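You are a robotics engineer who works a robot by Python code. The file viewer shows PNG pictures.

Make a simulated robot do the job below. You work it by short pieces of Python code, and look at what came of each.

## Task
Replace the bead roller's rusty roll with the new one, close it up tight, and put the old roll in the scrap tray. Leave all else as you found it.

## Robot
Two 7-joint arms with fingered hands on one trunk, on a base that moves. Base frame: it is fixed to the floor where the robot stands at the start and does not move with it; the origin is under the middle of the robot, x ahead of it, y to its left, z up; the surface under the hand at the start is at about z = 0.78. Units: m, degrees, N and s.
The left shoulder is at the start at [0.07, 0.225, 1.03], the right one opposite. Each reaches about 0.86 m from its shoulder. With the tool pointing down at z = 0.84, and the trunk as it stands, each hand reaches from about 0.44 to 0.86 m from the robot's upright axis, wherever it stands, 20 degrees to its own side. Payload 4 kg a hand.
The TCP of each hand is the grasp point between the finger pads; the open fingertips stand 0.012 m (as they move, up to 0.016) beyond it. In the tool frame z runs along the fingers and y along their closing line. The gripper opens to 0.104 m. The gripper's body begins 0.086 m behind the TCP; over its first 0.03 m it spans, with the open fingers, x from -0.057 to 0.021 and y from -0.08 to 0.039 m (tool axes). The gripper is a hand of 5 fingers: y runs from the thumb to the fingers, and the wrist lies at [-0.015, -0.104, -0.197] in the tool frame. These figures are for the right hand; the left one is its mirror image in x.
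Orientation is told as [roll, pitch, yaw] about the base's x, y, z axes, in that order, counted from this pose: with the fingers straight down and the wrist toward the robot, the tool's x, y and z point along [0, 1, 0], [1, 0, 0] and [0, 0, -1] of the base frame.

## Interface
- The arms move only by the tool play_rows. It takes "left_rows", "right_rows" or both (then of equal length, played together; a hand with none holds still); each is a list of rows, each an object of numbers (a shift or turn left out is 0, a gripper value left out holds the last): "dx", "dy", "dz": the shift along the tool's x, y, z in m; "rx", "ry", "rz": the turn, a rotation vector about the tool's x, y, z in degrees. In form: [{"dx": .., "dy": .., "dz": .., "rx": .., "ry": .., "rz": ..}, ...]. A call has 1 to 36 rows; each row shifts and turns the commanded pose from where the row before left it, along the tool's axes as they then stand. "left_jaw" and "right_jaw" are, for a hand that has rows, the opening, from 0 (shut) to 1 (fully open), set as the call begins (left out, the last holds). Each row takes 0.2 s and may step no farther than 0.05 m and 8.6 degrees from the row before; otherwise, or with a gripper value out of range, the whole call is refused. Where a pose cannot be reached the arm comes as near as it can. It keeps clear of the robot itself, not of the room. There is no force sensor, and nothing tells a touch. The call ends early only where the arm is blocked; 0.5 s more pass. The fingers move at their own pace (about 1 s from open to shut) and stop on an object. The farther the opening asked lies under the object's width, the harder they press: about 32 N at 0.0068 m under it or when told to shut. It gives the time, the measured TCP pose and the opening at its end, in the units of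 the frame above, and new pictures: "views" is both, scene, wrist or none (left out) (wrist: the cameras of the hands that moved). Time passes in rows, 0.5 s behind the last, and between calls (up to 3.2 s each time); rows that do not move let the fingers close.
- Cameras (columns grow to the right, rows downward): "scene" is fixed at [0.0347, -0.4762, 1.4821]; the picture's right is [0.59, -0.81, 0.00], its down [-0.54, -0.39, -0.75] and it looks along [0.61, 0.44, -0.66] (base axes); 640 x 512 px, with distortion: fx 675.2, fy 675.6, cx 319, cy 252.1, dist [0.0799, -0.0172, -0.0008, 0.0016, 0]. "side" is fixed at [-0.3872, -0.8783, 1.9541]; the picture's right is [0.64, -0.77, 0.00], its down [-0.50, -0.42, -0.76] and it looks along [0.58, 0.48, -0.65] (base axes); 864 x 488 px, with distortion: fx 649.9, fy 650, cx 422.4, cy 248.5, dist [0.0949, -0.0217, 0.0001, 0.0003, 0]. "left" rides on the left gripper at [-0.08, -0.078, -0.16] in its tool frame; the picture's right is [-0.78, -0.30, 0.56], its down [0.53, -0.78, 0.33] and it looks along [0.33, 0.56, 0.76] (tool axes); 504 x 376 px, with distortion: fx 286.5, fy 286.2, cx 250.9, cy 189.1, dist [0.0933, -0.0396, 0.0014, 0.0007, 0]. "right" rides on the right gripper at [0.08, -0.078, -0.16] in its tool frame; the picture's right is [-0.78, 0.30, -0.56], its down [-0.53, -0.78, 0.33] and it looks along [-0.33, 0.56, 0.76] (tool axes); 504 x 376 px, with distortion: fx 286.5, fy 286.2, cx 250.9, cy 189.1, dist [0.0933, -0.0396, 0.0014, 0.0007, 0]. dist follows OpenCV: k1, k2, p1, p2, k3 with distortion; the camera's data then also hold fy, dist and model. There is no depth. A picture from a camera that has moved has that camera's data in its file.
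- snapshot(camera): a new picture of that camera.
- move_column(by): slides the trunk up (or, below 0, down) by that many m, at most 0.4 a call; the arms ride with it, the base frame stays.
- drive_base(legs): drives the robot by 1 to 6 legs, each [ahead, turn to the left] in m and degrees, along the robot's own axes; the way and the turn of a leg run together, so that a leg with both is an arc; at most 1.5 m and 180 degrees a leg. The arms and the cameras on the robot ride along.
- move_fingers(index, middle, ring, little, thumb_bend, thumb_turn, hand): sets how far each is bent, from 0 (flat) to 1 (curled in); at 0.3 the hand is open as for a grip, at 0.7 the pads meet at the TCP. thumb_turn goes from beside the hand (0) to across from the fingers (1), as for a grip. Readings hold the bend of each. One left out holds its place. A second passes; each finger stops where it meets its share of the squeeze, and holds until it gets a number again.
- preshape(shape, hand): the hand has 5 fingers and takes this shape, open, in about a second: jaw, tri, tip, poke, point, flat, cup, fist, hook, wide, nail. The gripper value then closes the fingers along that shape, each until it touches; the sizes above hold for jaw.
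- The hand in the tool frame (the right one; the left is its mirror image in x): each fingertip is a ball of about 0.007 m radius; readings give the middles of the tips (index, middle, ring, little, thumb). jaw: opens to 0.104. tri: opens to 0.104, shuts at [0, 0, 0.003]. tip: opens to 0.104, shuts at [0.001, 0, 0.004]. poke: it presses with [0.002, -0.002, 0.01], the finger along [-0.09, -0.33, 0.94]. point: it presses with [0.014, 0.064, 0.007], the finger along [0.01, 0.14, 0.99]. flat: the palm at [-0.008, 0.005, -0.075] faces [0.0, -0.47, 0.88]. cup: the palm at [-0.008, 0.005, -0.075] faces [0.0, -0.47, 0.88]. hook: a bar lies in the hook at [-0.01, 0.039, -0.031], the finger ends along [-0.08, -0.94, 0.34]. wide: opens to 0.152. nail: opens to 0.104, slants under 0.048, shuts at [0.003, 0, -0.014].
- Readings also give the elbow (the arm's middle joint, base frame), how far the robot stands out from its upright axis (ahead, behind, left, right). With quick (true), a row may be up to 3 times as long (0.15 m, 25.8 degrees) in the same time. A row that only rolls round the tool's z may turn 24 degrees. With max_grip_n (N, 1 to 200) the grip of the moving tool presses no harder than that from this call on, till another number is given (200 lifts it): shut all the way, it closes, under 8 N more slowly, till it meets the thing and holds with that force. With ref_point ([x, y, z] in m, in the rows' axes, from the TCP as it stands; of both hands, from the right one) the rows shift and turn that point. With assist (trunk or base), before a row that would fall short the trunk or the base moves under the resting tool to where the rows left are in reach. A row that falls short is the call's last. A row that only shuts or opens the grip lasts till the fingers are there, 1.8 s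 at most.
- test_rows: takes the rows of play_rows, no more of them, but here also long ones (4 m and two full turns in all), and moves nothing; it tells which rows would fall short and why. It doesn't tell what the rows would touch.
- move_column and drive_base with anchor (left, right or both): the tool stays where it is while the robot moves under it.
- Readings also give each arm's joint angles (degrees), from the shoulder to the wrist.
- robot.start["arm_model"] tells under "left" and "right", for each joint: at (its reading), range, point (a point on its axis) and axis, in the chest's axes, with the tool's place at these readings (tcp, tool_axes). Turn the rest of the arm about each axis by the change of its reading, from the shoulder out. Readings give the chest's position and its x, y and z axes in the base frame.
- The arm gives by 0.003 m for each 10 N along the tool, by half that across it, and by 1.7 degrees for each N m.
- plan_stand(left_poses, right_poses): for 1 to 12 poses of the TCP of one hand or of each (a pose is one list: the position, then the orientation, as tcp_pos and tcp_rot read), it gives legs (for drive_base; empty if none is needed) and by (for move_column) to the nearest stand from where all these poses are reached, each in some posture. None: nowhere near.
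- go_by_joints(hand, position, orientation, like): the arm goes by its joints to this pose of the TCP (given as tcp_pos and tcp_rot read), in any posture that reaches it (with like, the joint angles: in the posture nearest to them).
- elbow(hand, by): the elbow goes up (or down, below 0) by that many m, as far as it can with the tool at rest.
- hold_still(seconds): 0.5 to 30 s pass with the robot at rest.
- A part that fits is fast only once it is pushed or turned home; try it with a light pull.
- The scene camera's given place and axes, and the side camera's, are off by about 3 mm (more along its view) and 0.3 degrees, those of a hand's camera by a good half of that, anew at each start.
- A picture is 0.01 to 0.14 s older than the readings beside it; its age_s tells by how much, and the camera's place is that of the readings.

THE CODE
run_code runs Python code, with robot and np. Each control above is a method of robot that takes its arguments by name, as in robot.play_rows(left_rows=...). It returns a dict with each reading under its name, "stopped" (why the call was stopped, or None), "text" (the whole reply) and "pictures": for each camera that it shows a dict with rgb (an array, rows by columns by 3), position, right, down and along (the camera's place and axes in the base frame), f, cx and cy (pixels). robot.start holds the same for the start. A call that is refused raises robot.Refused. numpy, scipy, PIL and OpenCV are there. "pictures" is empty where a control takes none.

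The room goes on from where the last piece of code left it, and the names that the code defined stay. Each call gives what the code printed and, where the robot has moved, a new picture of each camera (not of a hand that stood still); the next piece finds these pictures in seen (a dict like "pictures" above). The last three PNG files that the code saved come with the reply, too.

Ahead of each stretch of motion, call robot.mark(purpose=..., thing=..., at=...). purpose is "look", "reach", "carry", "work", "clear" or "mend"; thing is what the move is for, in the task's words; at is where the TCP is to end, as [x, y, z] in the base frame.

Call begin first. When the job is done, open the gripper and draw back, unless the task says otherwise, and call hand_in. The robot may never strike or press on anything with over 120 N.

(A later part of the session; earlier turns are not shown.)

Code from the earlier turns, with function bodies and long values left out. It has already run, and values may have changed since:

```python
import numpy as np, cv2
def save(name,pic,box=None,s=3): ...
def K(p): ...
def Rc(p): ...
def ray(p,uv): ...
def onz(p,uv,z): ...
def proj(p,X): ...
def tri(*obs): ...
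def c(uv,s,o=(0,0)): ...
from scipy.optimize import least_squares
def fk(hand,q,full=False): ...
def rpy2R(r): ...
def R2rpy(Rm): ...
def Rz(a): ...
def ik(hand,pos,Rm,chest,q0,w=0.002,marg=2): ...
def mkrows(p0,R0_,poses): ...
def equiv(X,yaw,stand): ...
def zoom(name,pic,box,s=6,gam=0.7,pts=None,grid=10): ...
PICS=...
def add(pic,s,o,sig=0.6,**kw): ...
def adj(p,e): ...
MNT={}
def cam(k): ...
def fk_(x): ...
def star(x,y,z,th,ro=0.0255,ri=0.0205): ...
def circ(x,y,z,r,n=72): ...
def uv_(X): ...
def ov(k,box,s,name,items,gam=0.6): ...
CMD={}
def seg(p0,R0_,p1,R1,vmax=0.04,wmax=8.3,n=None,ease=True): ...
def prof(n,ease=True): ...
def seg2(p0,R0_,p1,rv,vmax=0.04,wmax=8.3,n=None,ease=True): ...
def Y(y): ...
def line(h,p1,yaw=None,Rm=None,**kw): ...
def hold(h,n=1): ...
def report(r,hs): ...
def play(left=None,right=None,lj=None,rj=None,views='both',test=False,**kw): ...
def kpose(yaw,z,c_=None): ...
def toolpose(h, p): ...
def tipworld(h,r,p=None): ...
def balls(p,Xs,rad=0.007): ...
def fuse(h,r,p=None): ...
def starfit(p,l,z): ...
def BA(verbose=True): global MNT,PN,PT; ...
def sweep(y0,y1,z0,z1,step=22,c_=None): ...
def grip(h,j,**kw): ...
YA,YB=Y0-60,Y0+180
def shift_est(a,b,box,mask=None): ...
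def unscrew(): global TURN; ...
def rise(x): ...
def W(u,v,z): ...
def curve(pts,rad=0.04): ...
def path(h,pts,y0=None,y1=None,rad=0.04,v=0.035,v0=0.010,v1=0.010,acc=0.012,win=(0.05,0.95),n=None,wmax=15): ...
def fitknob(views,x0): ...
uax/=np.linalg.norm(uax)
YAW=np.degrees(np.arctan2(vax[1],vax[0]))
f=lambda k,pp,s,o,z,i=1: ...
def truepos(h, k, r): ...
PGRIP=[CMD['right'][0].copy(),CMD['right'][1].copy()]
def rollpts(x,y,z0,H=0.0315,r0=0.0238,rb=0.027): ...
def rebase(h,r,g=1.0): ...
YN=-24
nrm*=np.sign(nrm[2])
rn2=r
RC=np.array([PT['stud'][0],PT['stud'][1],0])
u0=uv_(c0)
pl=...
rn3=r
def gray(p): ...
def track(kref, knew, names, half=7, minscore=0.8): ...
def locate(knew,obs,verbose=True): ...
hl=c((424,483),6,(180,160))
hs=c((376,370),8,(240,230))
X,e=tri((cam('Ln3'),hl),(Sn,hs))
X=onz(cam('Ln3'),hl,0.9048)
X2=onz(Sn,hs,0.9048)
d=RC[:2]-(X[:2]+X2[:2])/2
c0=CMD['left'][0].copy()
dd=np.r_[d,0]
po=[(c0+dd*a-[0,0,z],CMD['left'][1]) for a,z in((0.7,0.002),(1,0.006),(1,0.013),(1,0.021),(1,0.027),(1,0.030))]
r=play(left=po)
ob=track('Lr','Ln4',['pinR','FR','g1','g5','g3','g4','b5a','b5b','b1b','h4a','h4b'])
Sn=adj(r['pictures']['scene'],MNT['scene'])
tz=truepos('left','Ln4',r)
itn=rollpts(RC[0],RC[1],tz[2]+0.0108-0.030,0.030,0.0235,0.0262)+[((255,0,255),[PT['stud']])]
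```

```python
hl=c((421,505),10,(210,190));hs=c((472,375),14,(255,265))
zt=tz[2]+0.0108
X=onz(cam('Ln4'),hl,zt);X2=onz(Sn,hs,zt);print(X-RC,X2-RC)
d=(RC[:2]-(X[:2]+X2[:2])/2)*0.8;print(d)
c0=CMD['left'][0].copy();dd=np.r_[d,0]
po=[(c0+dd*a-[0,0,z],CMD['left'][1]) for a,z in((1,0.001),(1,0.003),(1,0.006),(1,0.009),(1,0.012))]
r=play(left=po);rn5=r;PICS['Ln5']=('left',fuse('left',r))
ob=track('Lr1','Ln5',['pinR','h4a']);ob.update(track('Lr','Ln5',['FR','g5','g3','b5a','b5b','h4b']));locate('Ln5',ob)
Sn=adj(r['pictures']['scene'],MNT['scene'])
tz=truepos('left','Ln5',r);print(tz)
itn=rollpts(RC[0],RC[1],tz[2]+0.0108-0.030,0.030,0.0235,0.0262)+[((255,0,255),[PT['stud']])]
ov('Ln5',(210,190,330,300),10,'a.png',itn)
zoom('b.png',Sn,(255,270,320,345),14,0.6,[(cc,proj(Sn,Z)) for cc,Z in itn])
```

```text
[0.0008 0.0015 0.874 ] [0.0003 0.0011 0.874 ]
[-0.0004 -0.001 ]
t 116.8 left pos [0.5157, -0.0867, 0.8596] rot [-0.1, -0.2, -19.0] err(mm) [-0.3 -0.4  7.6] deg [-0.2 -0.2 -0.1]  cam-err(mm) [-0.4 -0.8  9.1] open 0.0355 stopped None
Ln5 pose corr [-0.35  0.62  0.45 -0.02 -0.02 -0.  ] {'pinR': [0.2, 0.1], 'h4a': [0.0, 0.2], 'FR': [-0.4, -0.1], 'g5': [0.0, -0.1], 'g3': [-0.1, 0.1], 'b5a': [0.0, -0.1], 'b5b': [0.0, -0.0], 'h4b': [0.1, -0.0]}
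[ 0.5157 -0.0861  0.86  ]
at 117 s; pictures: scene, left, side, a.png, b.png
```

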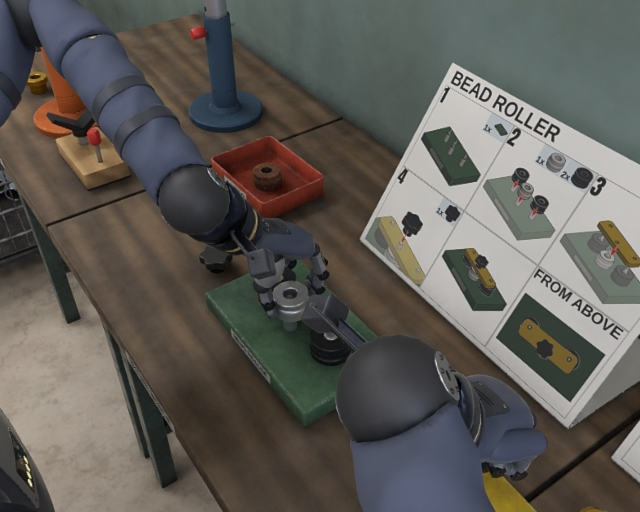

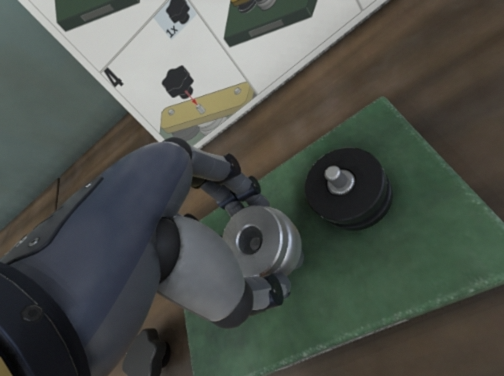

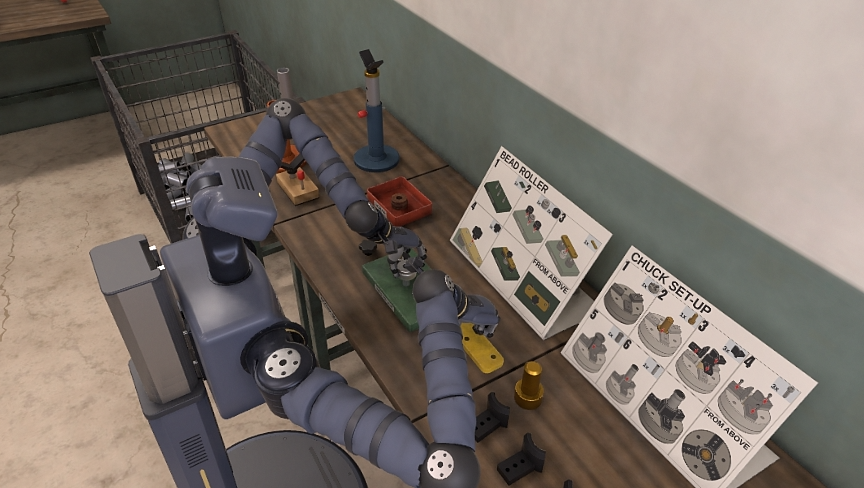

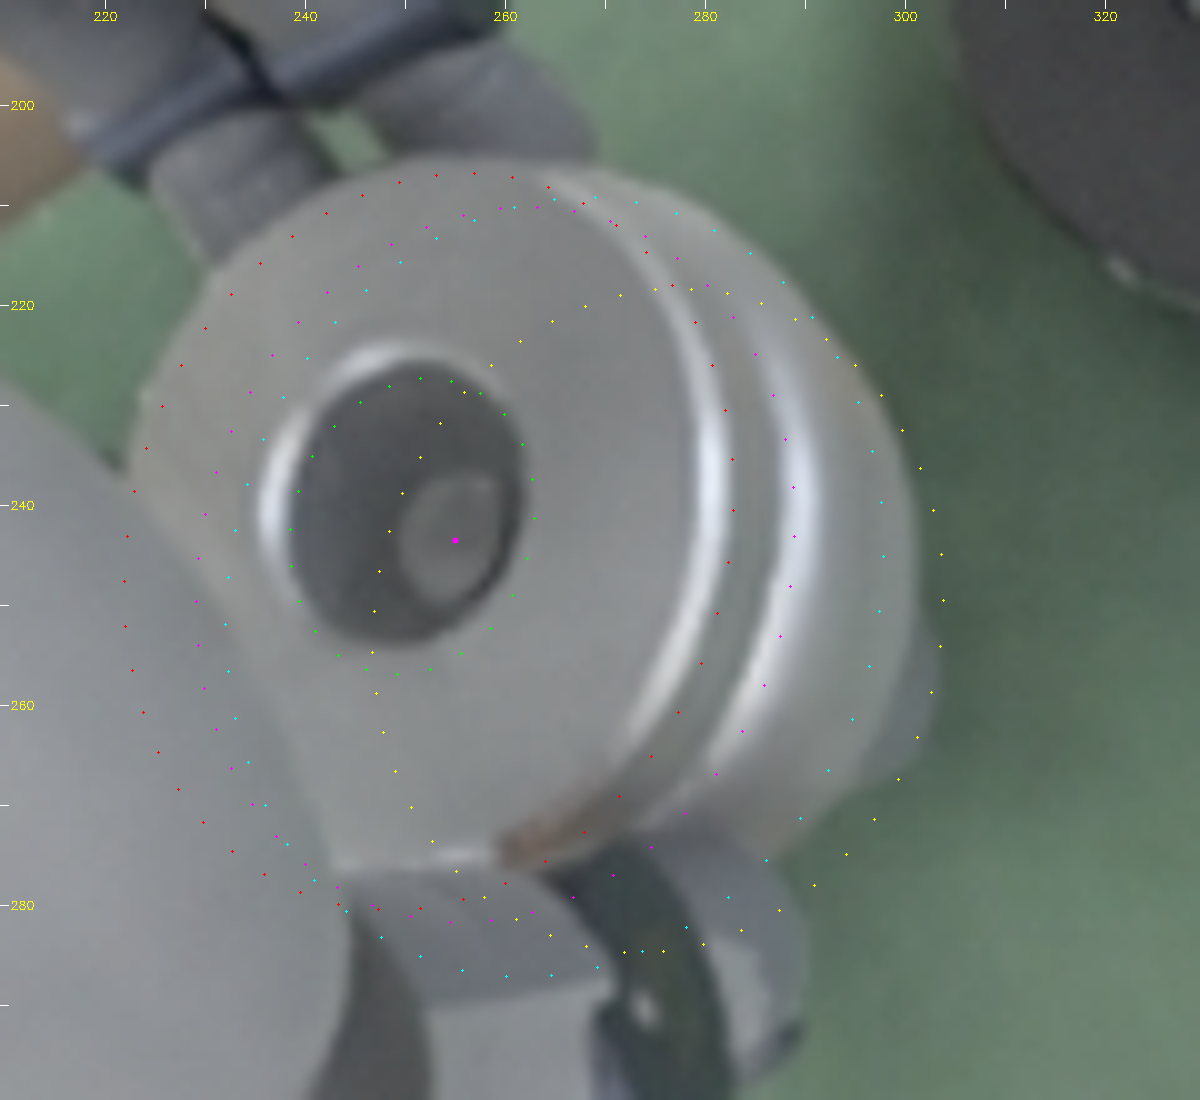

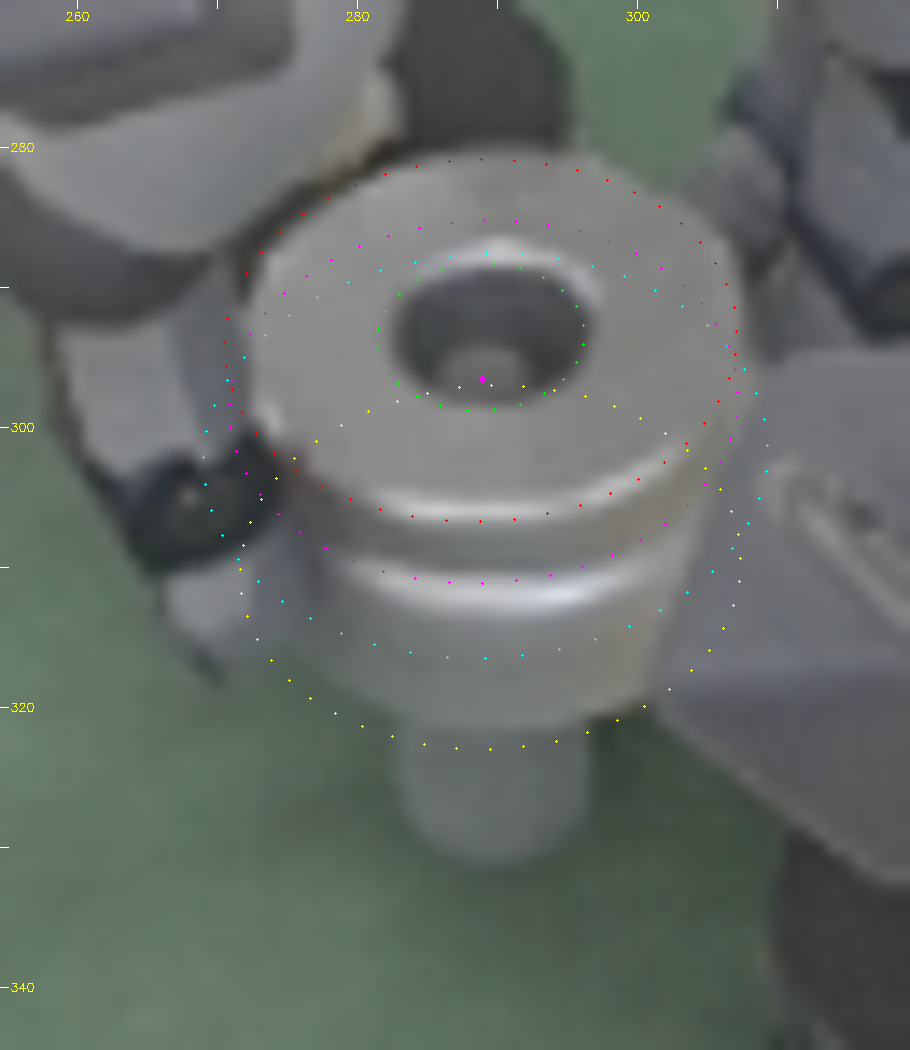

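```python
hl=c((405,503),10,(210,190));hs=c((491,335),14,(255,270))
zt=tz[2]+0.0108
X=onz(cam('Ln5'),hl,zt);X2=onz(Sn,hs,zt);print(X-RC,X2-RC)
d=(RC[:2]-(X[:2]+X2[:2])/2);print(d)
robot.mark(purpose="mend",thing="new roll, caught on the pin's shoulder",at=[0.514,-0.085,0.828])
c0=CMD['left'][0].copy();dd=np.r_[d*1.1,0]
po=[(c0+dd*a+[0,0,z],CMD['left'][1]) for a,z in((0,0.004),(0.3,0.0055),(0.7,0.0055),(1,0.0055))]
r=play(left=po);rn6=r;PICS['Ln6']=('left',fuse('left',r))
def chk(k,r):
    global Sn,tz
    ob=track('Lr1',k,['pinR','h4a']);ob.update(track('Lr',k,['FR','g5','g3','b5a','b5b','h4b']));locate(k,ob,False)
    Sn=adj(r['pictures']['scene'],MNT['scene'])
    tz=truepos('left',k,r);print('true tcp',tz)
    itn=rollpts(RC[0],RC[1],tz[2]+0.0108-0.030,0.030,0.0235,0.0262)+[((255,0,255),[PT['stud']])]
    ov(k,(210,190,330,300),10,'a.png',itn)
    zoom('b.png',Sn,(255,270,320,345),14,0.6,[(cc,proj(Sn,Z)) for cc,Z in itn])
chk('Ln6',r)
```

```text
[ 0.0012 -0.0006  0.8708] [ 0.0007 -0.0007  0.8708]
[-0.001   0.0006]
t 118.1 left pos [0.5133, -0.0862, 0.8571] rot [0.0, 0.2, -19.1] err(mm) [-1.6 -0.7 -0.4] deg [ 0.1  0.2 -0.2]  cam-err(mm) [-0.3  0.7 -0.3] open 0.0354 stopped None
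true tcp [ 0.5138 -0.0852  0.8574]
at 118 s; pictures: scene, left, side, a.png, b.png
```

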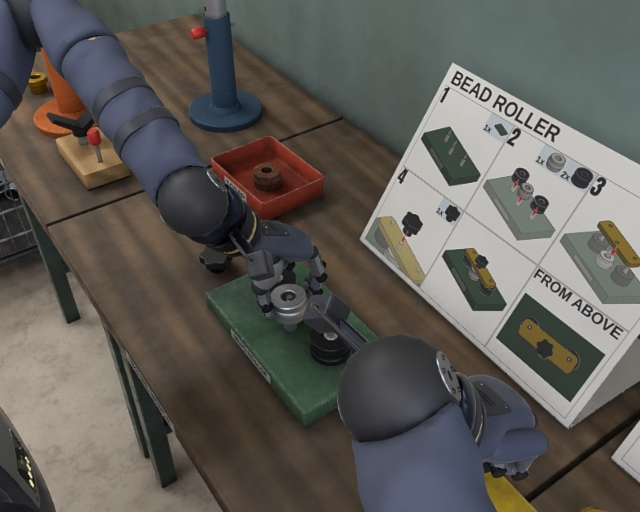

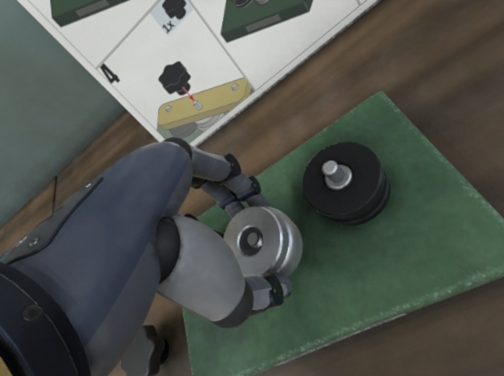

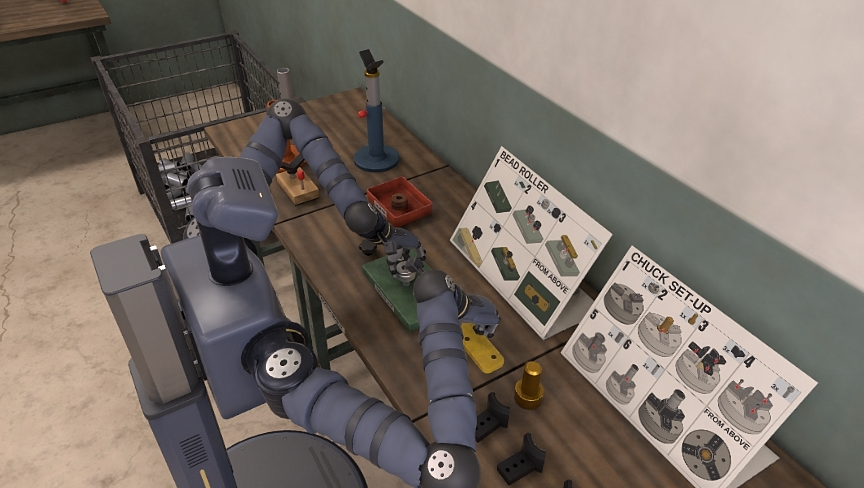

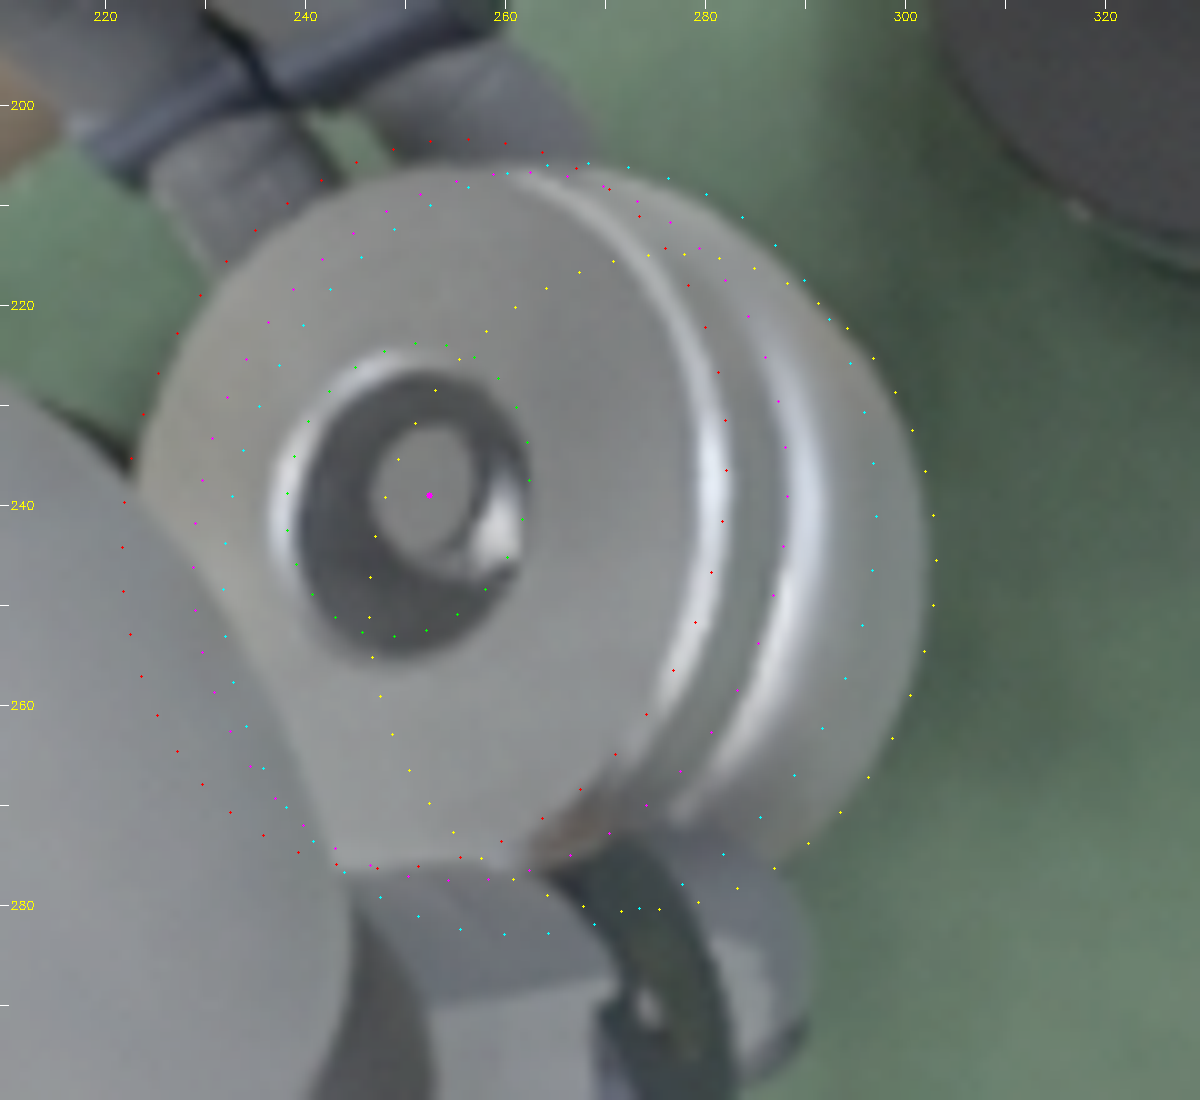

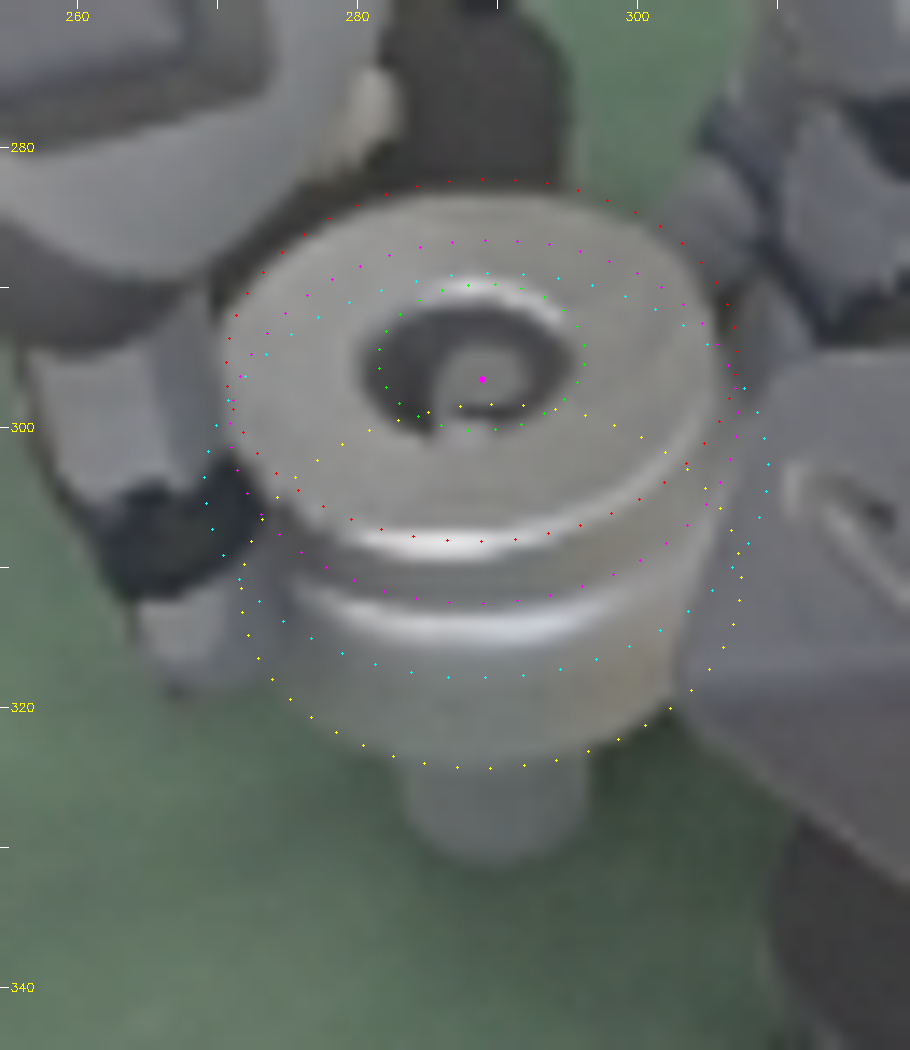

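```python
robot.mark(purpose="carry",thing="new roll, down the middle pin",at=[0.514,-0.085,0.828])
c0=CMD['left'][0].copy();dd=np.array([0.0004,-0.0002,0])
po=[(c0+dd*a-[0,0,z],CMD['left'][1]) for a,z in((0.5,0.002),(1,0.005),(1,0.008),(1,0.011))]
r=play(left=po);rn7=r;PICS['Ln7']=('left',fuse('left',r))
ze=(r['left_tcp_pos'][2]+r['pictures']['left']['position'][2]-0.16)/2-CMD['left'][0][2]
if ze<0.0025:
    c0=CMD['left'][0].copy()
    po=[(c0-[0,0,z],CMD['left'][1]) for z in (0.003,0.007,0.011,0.015,0.0178,0.019)]
    r=play(left=po);rn7=r;PICS['Ln7']=('left',fuse('left',r))
chk('Ln7',r)
```

```text
t 119.1 left pos [0.515, -0.0859, 0.8454] rot [-0.1, 0.1, -19.0] err(mm) [-0.3 -0.2 -1.1] deg [-0.1  0.1 -0.1]  cam-err(mm) [-1.1 -1.5 -0.8] open 0.0349 stopped None
t 120.5 left pos [0.5136, -0.0877, 0.83] rot [-0.1, 0.1, -19.0] err(mm) [-1.7 -2.   2.5] deg [-0.1  0.1 -0.1]  cam-err(mm) [-1.3 -1.9  2.4] open 0.0353 stopped None
true tcp [ 0.514  -0.0866  0.8298]
at 121 s; pictures: scene, left, side, a.png, b.png
```

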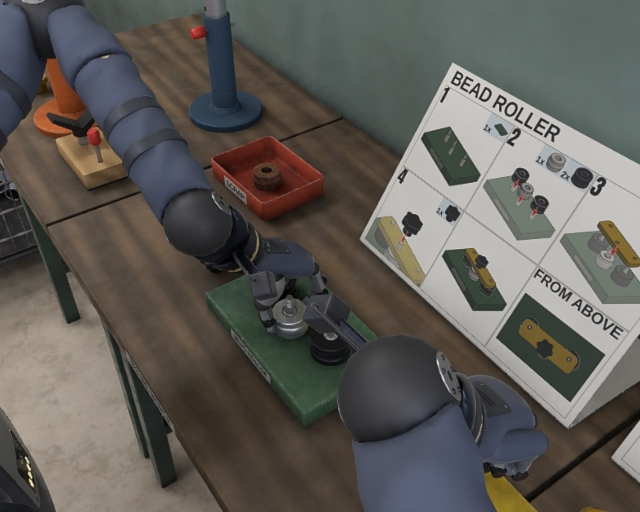

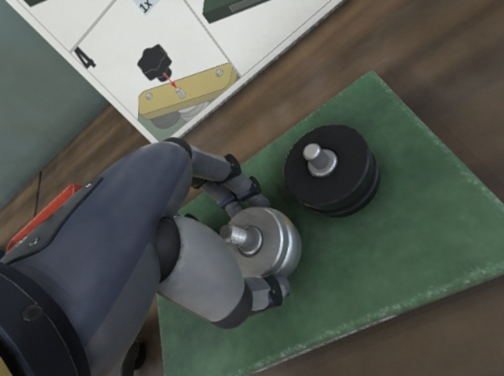

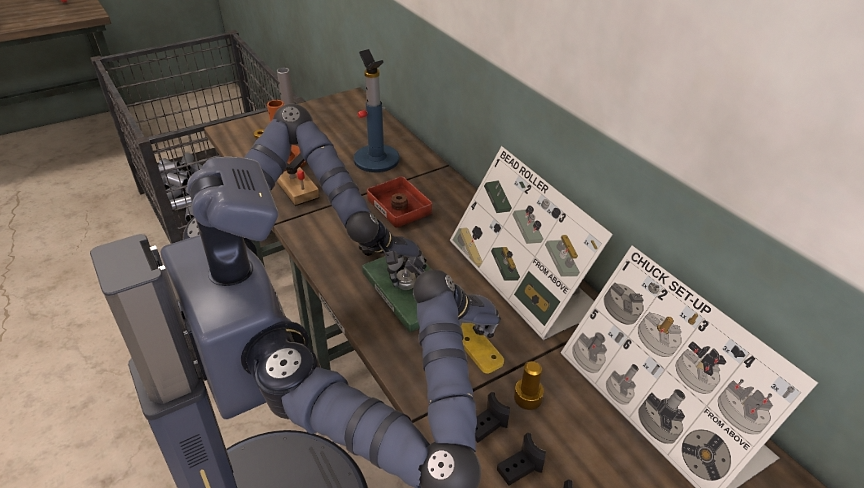

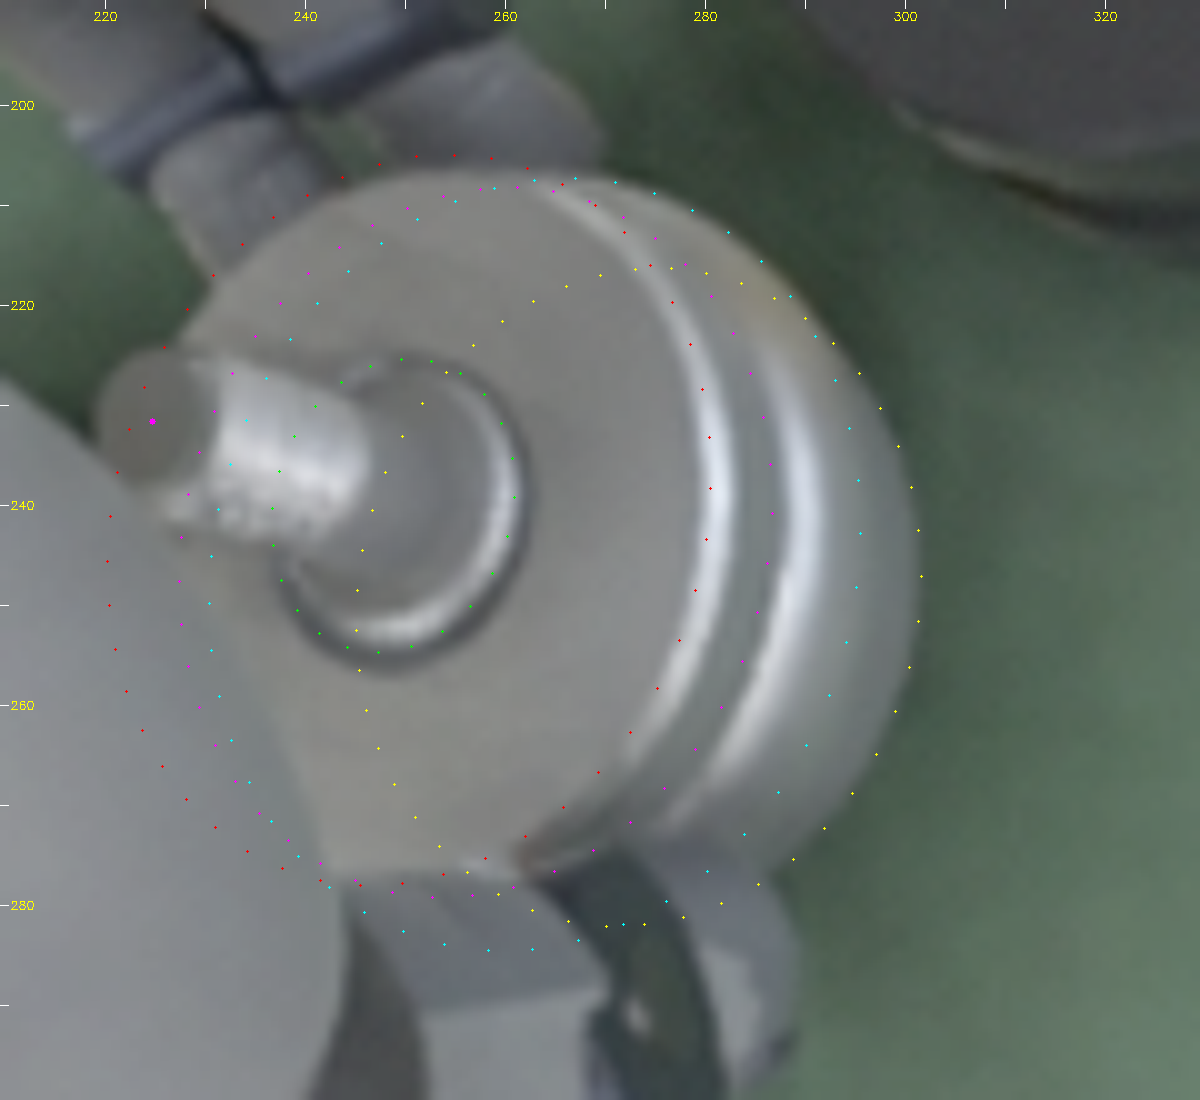

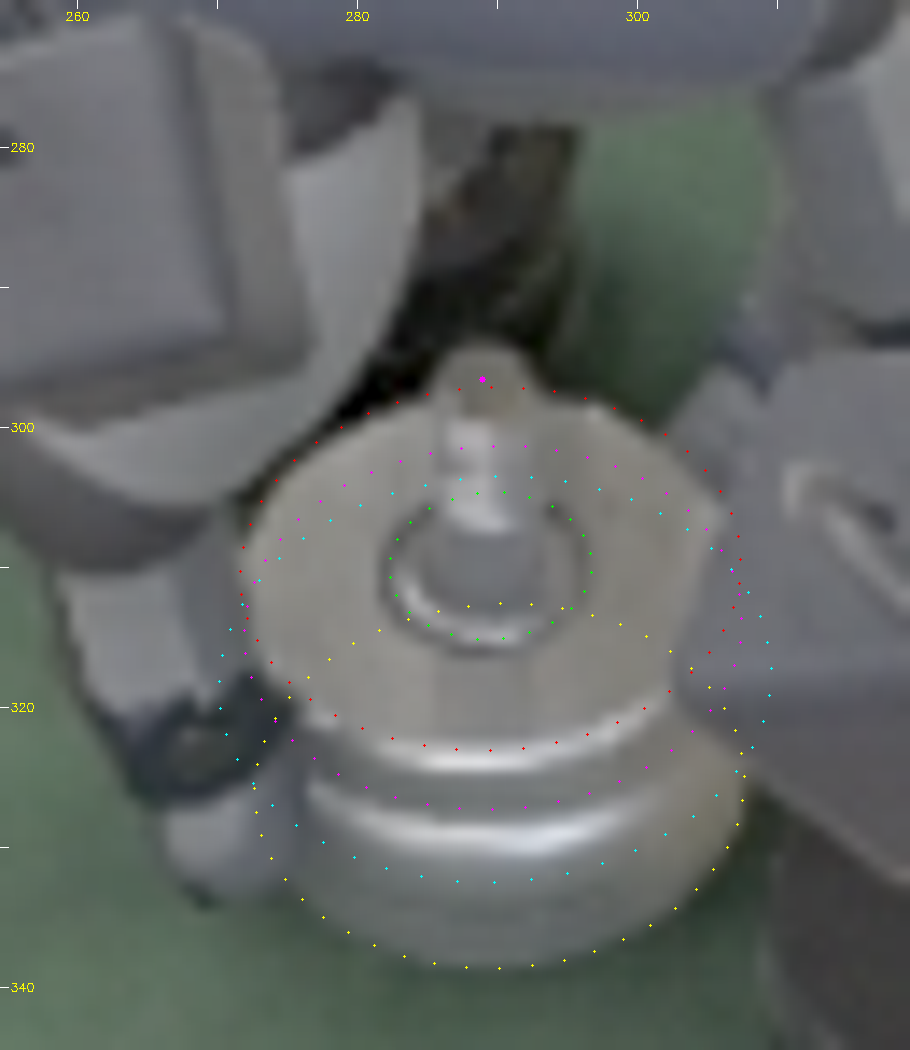

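```python
robot.mark(purpose="clear",thing="new roll",at=[0.565,0.095,0.89])
r=grip('left',0.68,views='wrist');rebase('left',r,0.6)
c0=CMD['left'][0].copy();KW=np.array([0.5655,0.0958,0.89])
pl=path('left',[[c0[0],c0[1],0.90],KW+[0,0,0.01]-0.02*uax,KW],YAW,YB-120,v=0.035,rad=[0.016,0.02],v0=0.012,wmax=8.5,win=(0.25,1.0))
for p_,R_ in pl:print(uv_(p_).round(3),R2rpy(R_)[2].round())
r=play(left=pl,lj=0.66);rw2=r;PICS['Lw2']=('left',fuse('left',r));Snew=r['pictures']['scene']
ob=track('Lw','Lw2',['g1','g5','g4','fa2','b5a','b5b','b1a','b1b','b1c','h4b','NL','stud','pinL']);locate('Lw2',ob)
zoom('a.png',r['pictures']['left'],(230,0,400,170),7,0.6,pts=[((255,0,255),proj(cam('Lw2'),[PT['pinR'],PT['stud'],PT['pinL']]))])
zoom('b.png',Snew,(240,250,360,370),8,0.6)
```

```text
t 122.0 left pos [0.515, -0.086, 0.8272] rot [0.0, 0.0, -18.9] err(mm) [-0.3 -0.3 -0.3] deg [0. 0. 0.]  cam-err(mm) [-0.5 -0.2 -0.4] open 0.0727 stopped None
[ 0.001 -0.019  0.837] -19.0
[ 0.001 -0.019  0.857] -19.0
[ 0.001 -0.019  0.885] -19.0
[ 0.022 -0.02   0.9  ] -25.0
[ 0.051 -0.022  0.9  ] -34.0
[ 0.079 -0.024  0.9  ] -42.0
[ 0.108 -0.026  0.9  ] -50.0
[ 0.137 -0.028  0.9  ] -58.0
[ 0.164 -0.029  0.899] -66.0
[ 0.182 -0.03   0.894] -71.0
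[ 0.189 -0.03   0.89 ] -73.0
t 124.9 left pos [0.5659, 0.096, 0.8902] rot [-0.3, 0.0, -73.0] err(mm) [0.4 0.2 0.2] deg [-0.1  0.3  0.3]  cam-err(mm) [0.3 0.2 0.8] open 0.0695 stopped None
Lw2 pose corr [ 0.84  0.56 -0.01 -0.   -0.05 -0.  ] {'g1': [-0.1, 0.0], 'g5': [-0.1, 0.0], 'g4': [-0.2, 0.0], 'fa2': [-0.1, -0.0], 'b5a': [-0.1, -0.0], 'b5b': [-0.2, -0.0], 'b1a': [-0.0, 0.1], 'b1b': [-0.1, 0.0], 'b1c': [-0.1, -0.0], 'h4b': [0.1, -0.3], 'NL': [-0.0, -0.6], 'stud': [5.2, 3.8]}
at 125 s; pictures: scene, left, side, a.png, b.png
```

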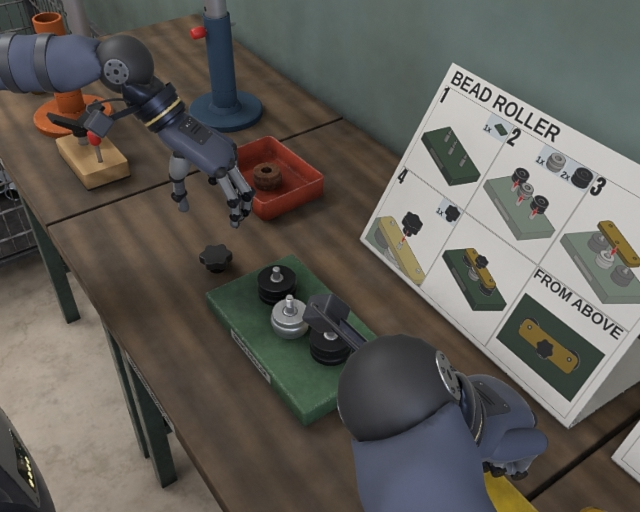

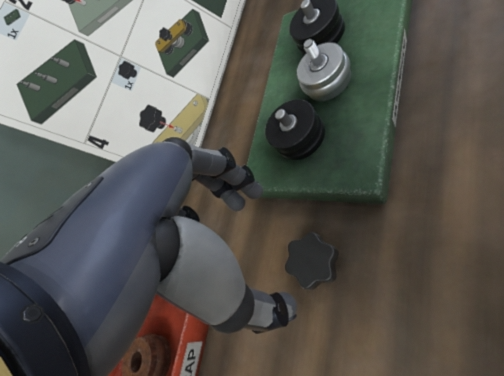

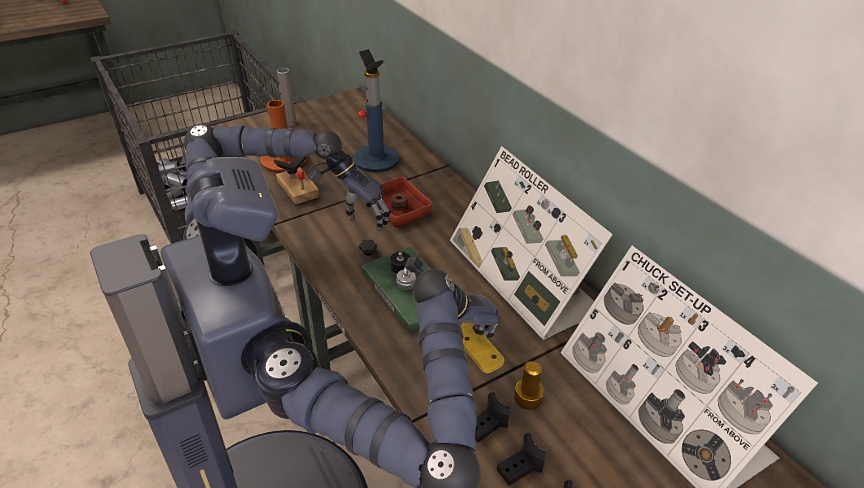

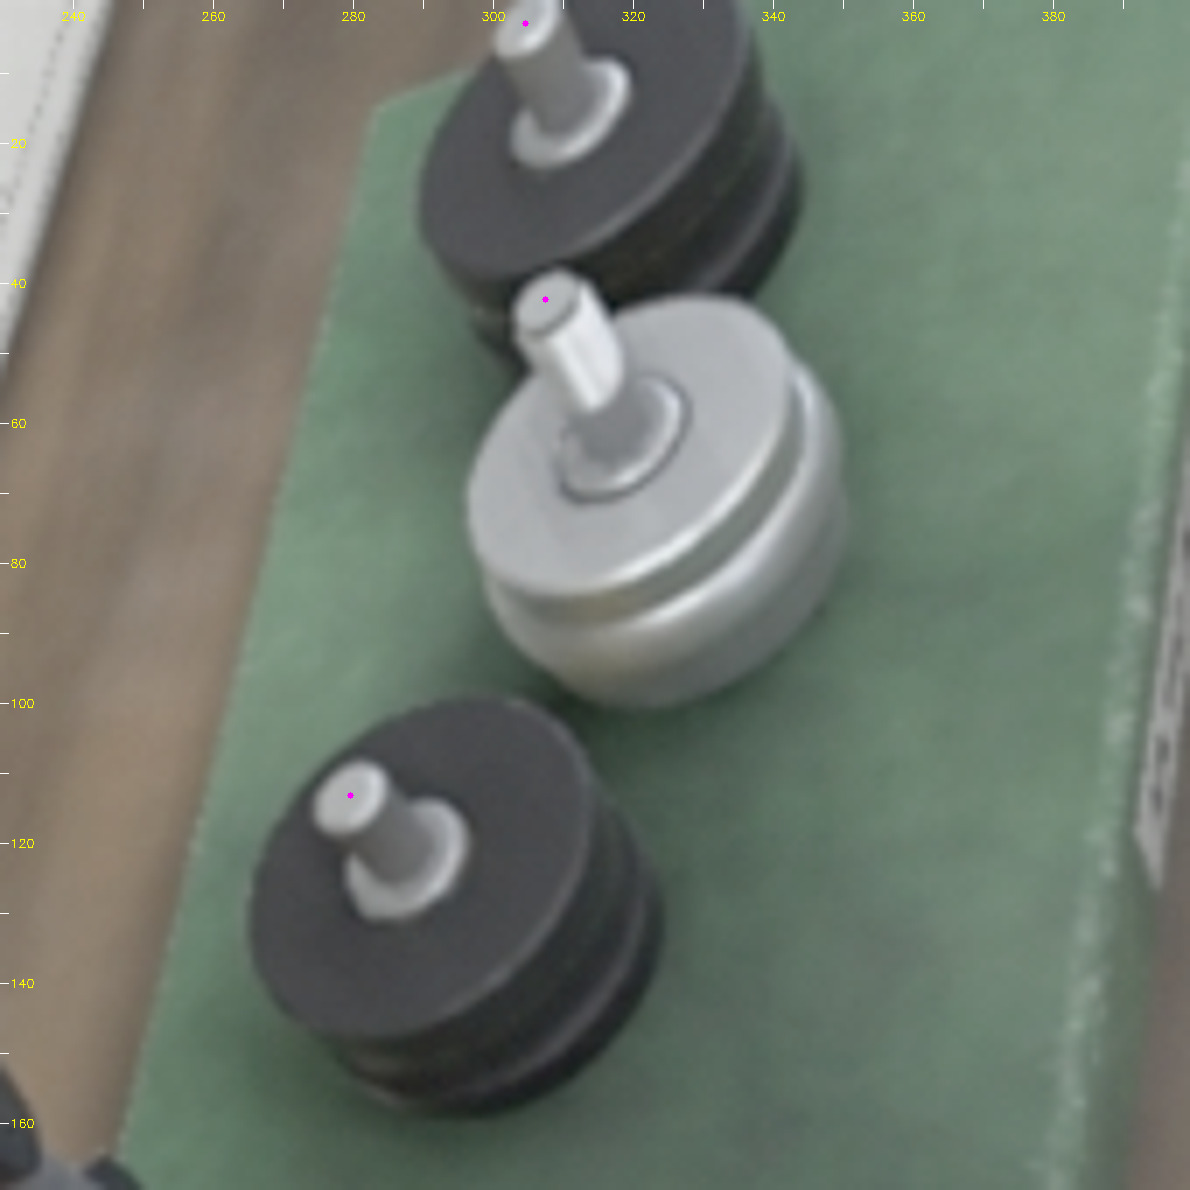

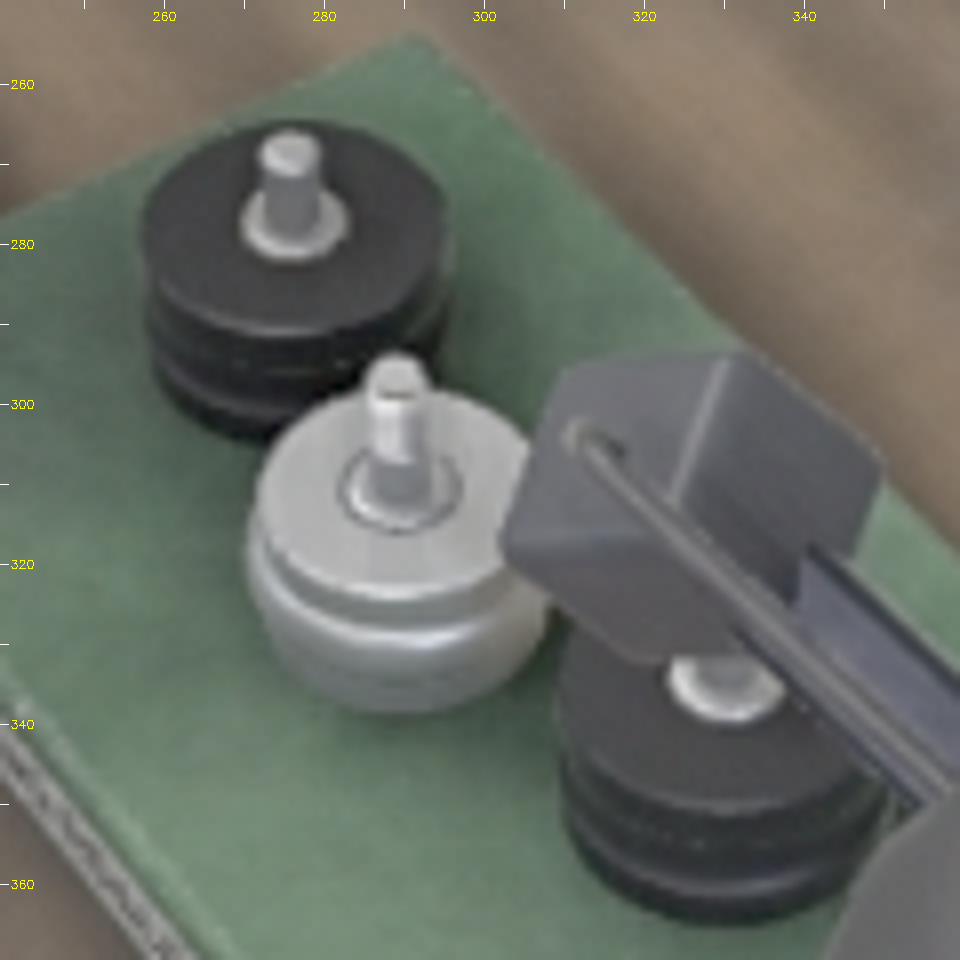

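```python
robot.mark(purpose="carry",thing="bead roller's top plate, back onto the pins",at=PGRIP[0].round(3).tolist())
T=PGRIP[0]+[0,0,0.033]
pr=path('right',[T+[0,0,0.03]-0.02*uax,T+[0,0,0.014],T],v=0.035,rad=[0.03,0.008],v1=0.005,acc=0.010)
for p_,R_ in pr:print(uv_(p_).round(3))
r=play(right=pr);rq0=r;PICS['Rq0']=('right',fuse('right',r))
Lq=robot.snapshot(camera='left')['pictures']['left'];PICS['Lq0']=('left',dict(PICS['Lw2'][1],rgb=Lq['rgb']))
zoom('a.png',r['pictures']['right'],(100,130,360,360),5,0.6)
zoom('b.png',Lq,(220,0,400,160),7,0.7)
```

```text
[-0.322 -0.055  0.949]
[-0.304 -0.052  0.947]
[-0.277 -0.048  0.944]
[-0.245 -0.043  0.94 ]
[-0.214 -0.038  0.936]
[-0.182 -0.033  0.933]
[-0.15  -0.029  0.929]
[-0.119 -0.024  0.925]
[-0.087 -0.019  0.922]
[-0.055 -0.014  0.918]
[-0.024 -0.01   0.913]
[-0.004 -0.009  0.901]
[ 0.    -0.009  0.889]
[ 0.001 -0.009  0.884]
t 128.7 right pos [0.5257, -0.0894, 0.8848] rot [0.0, 0.1, -19.0] err(mm) [ 1.5 -0.2  0.8] deg [ 0.   0.1 -0.2]  cam-err(mm) [2.3 0.9 0.9] open 0.0358 stopped None
at 129 s; pictures: scene, right, side, a.png, b.png
```

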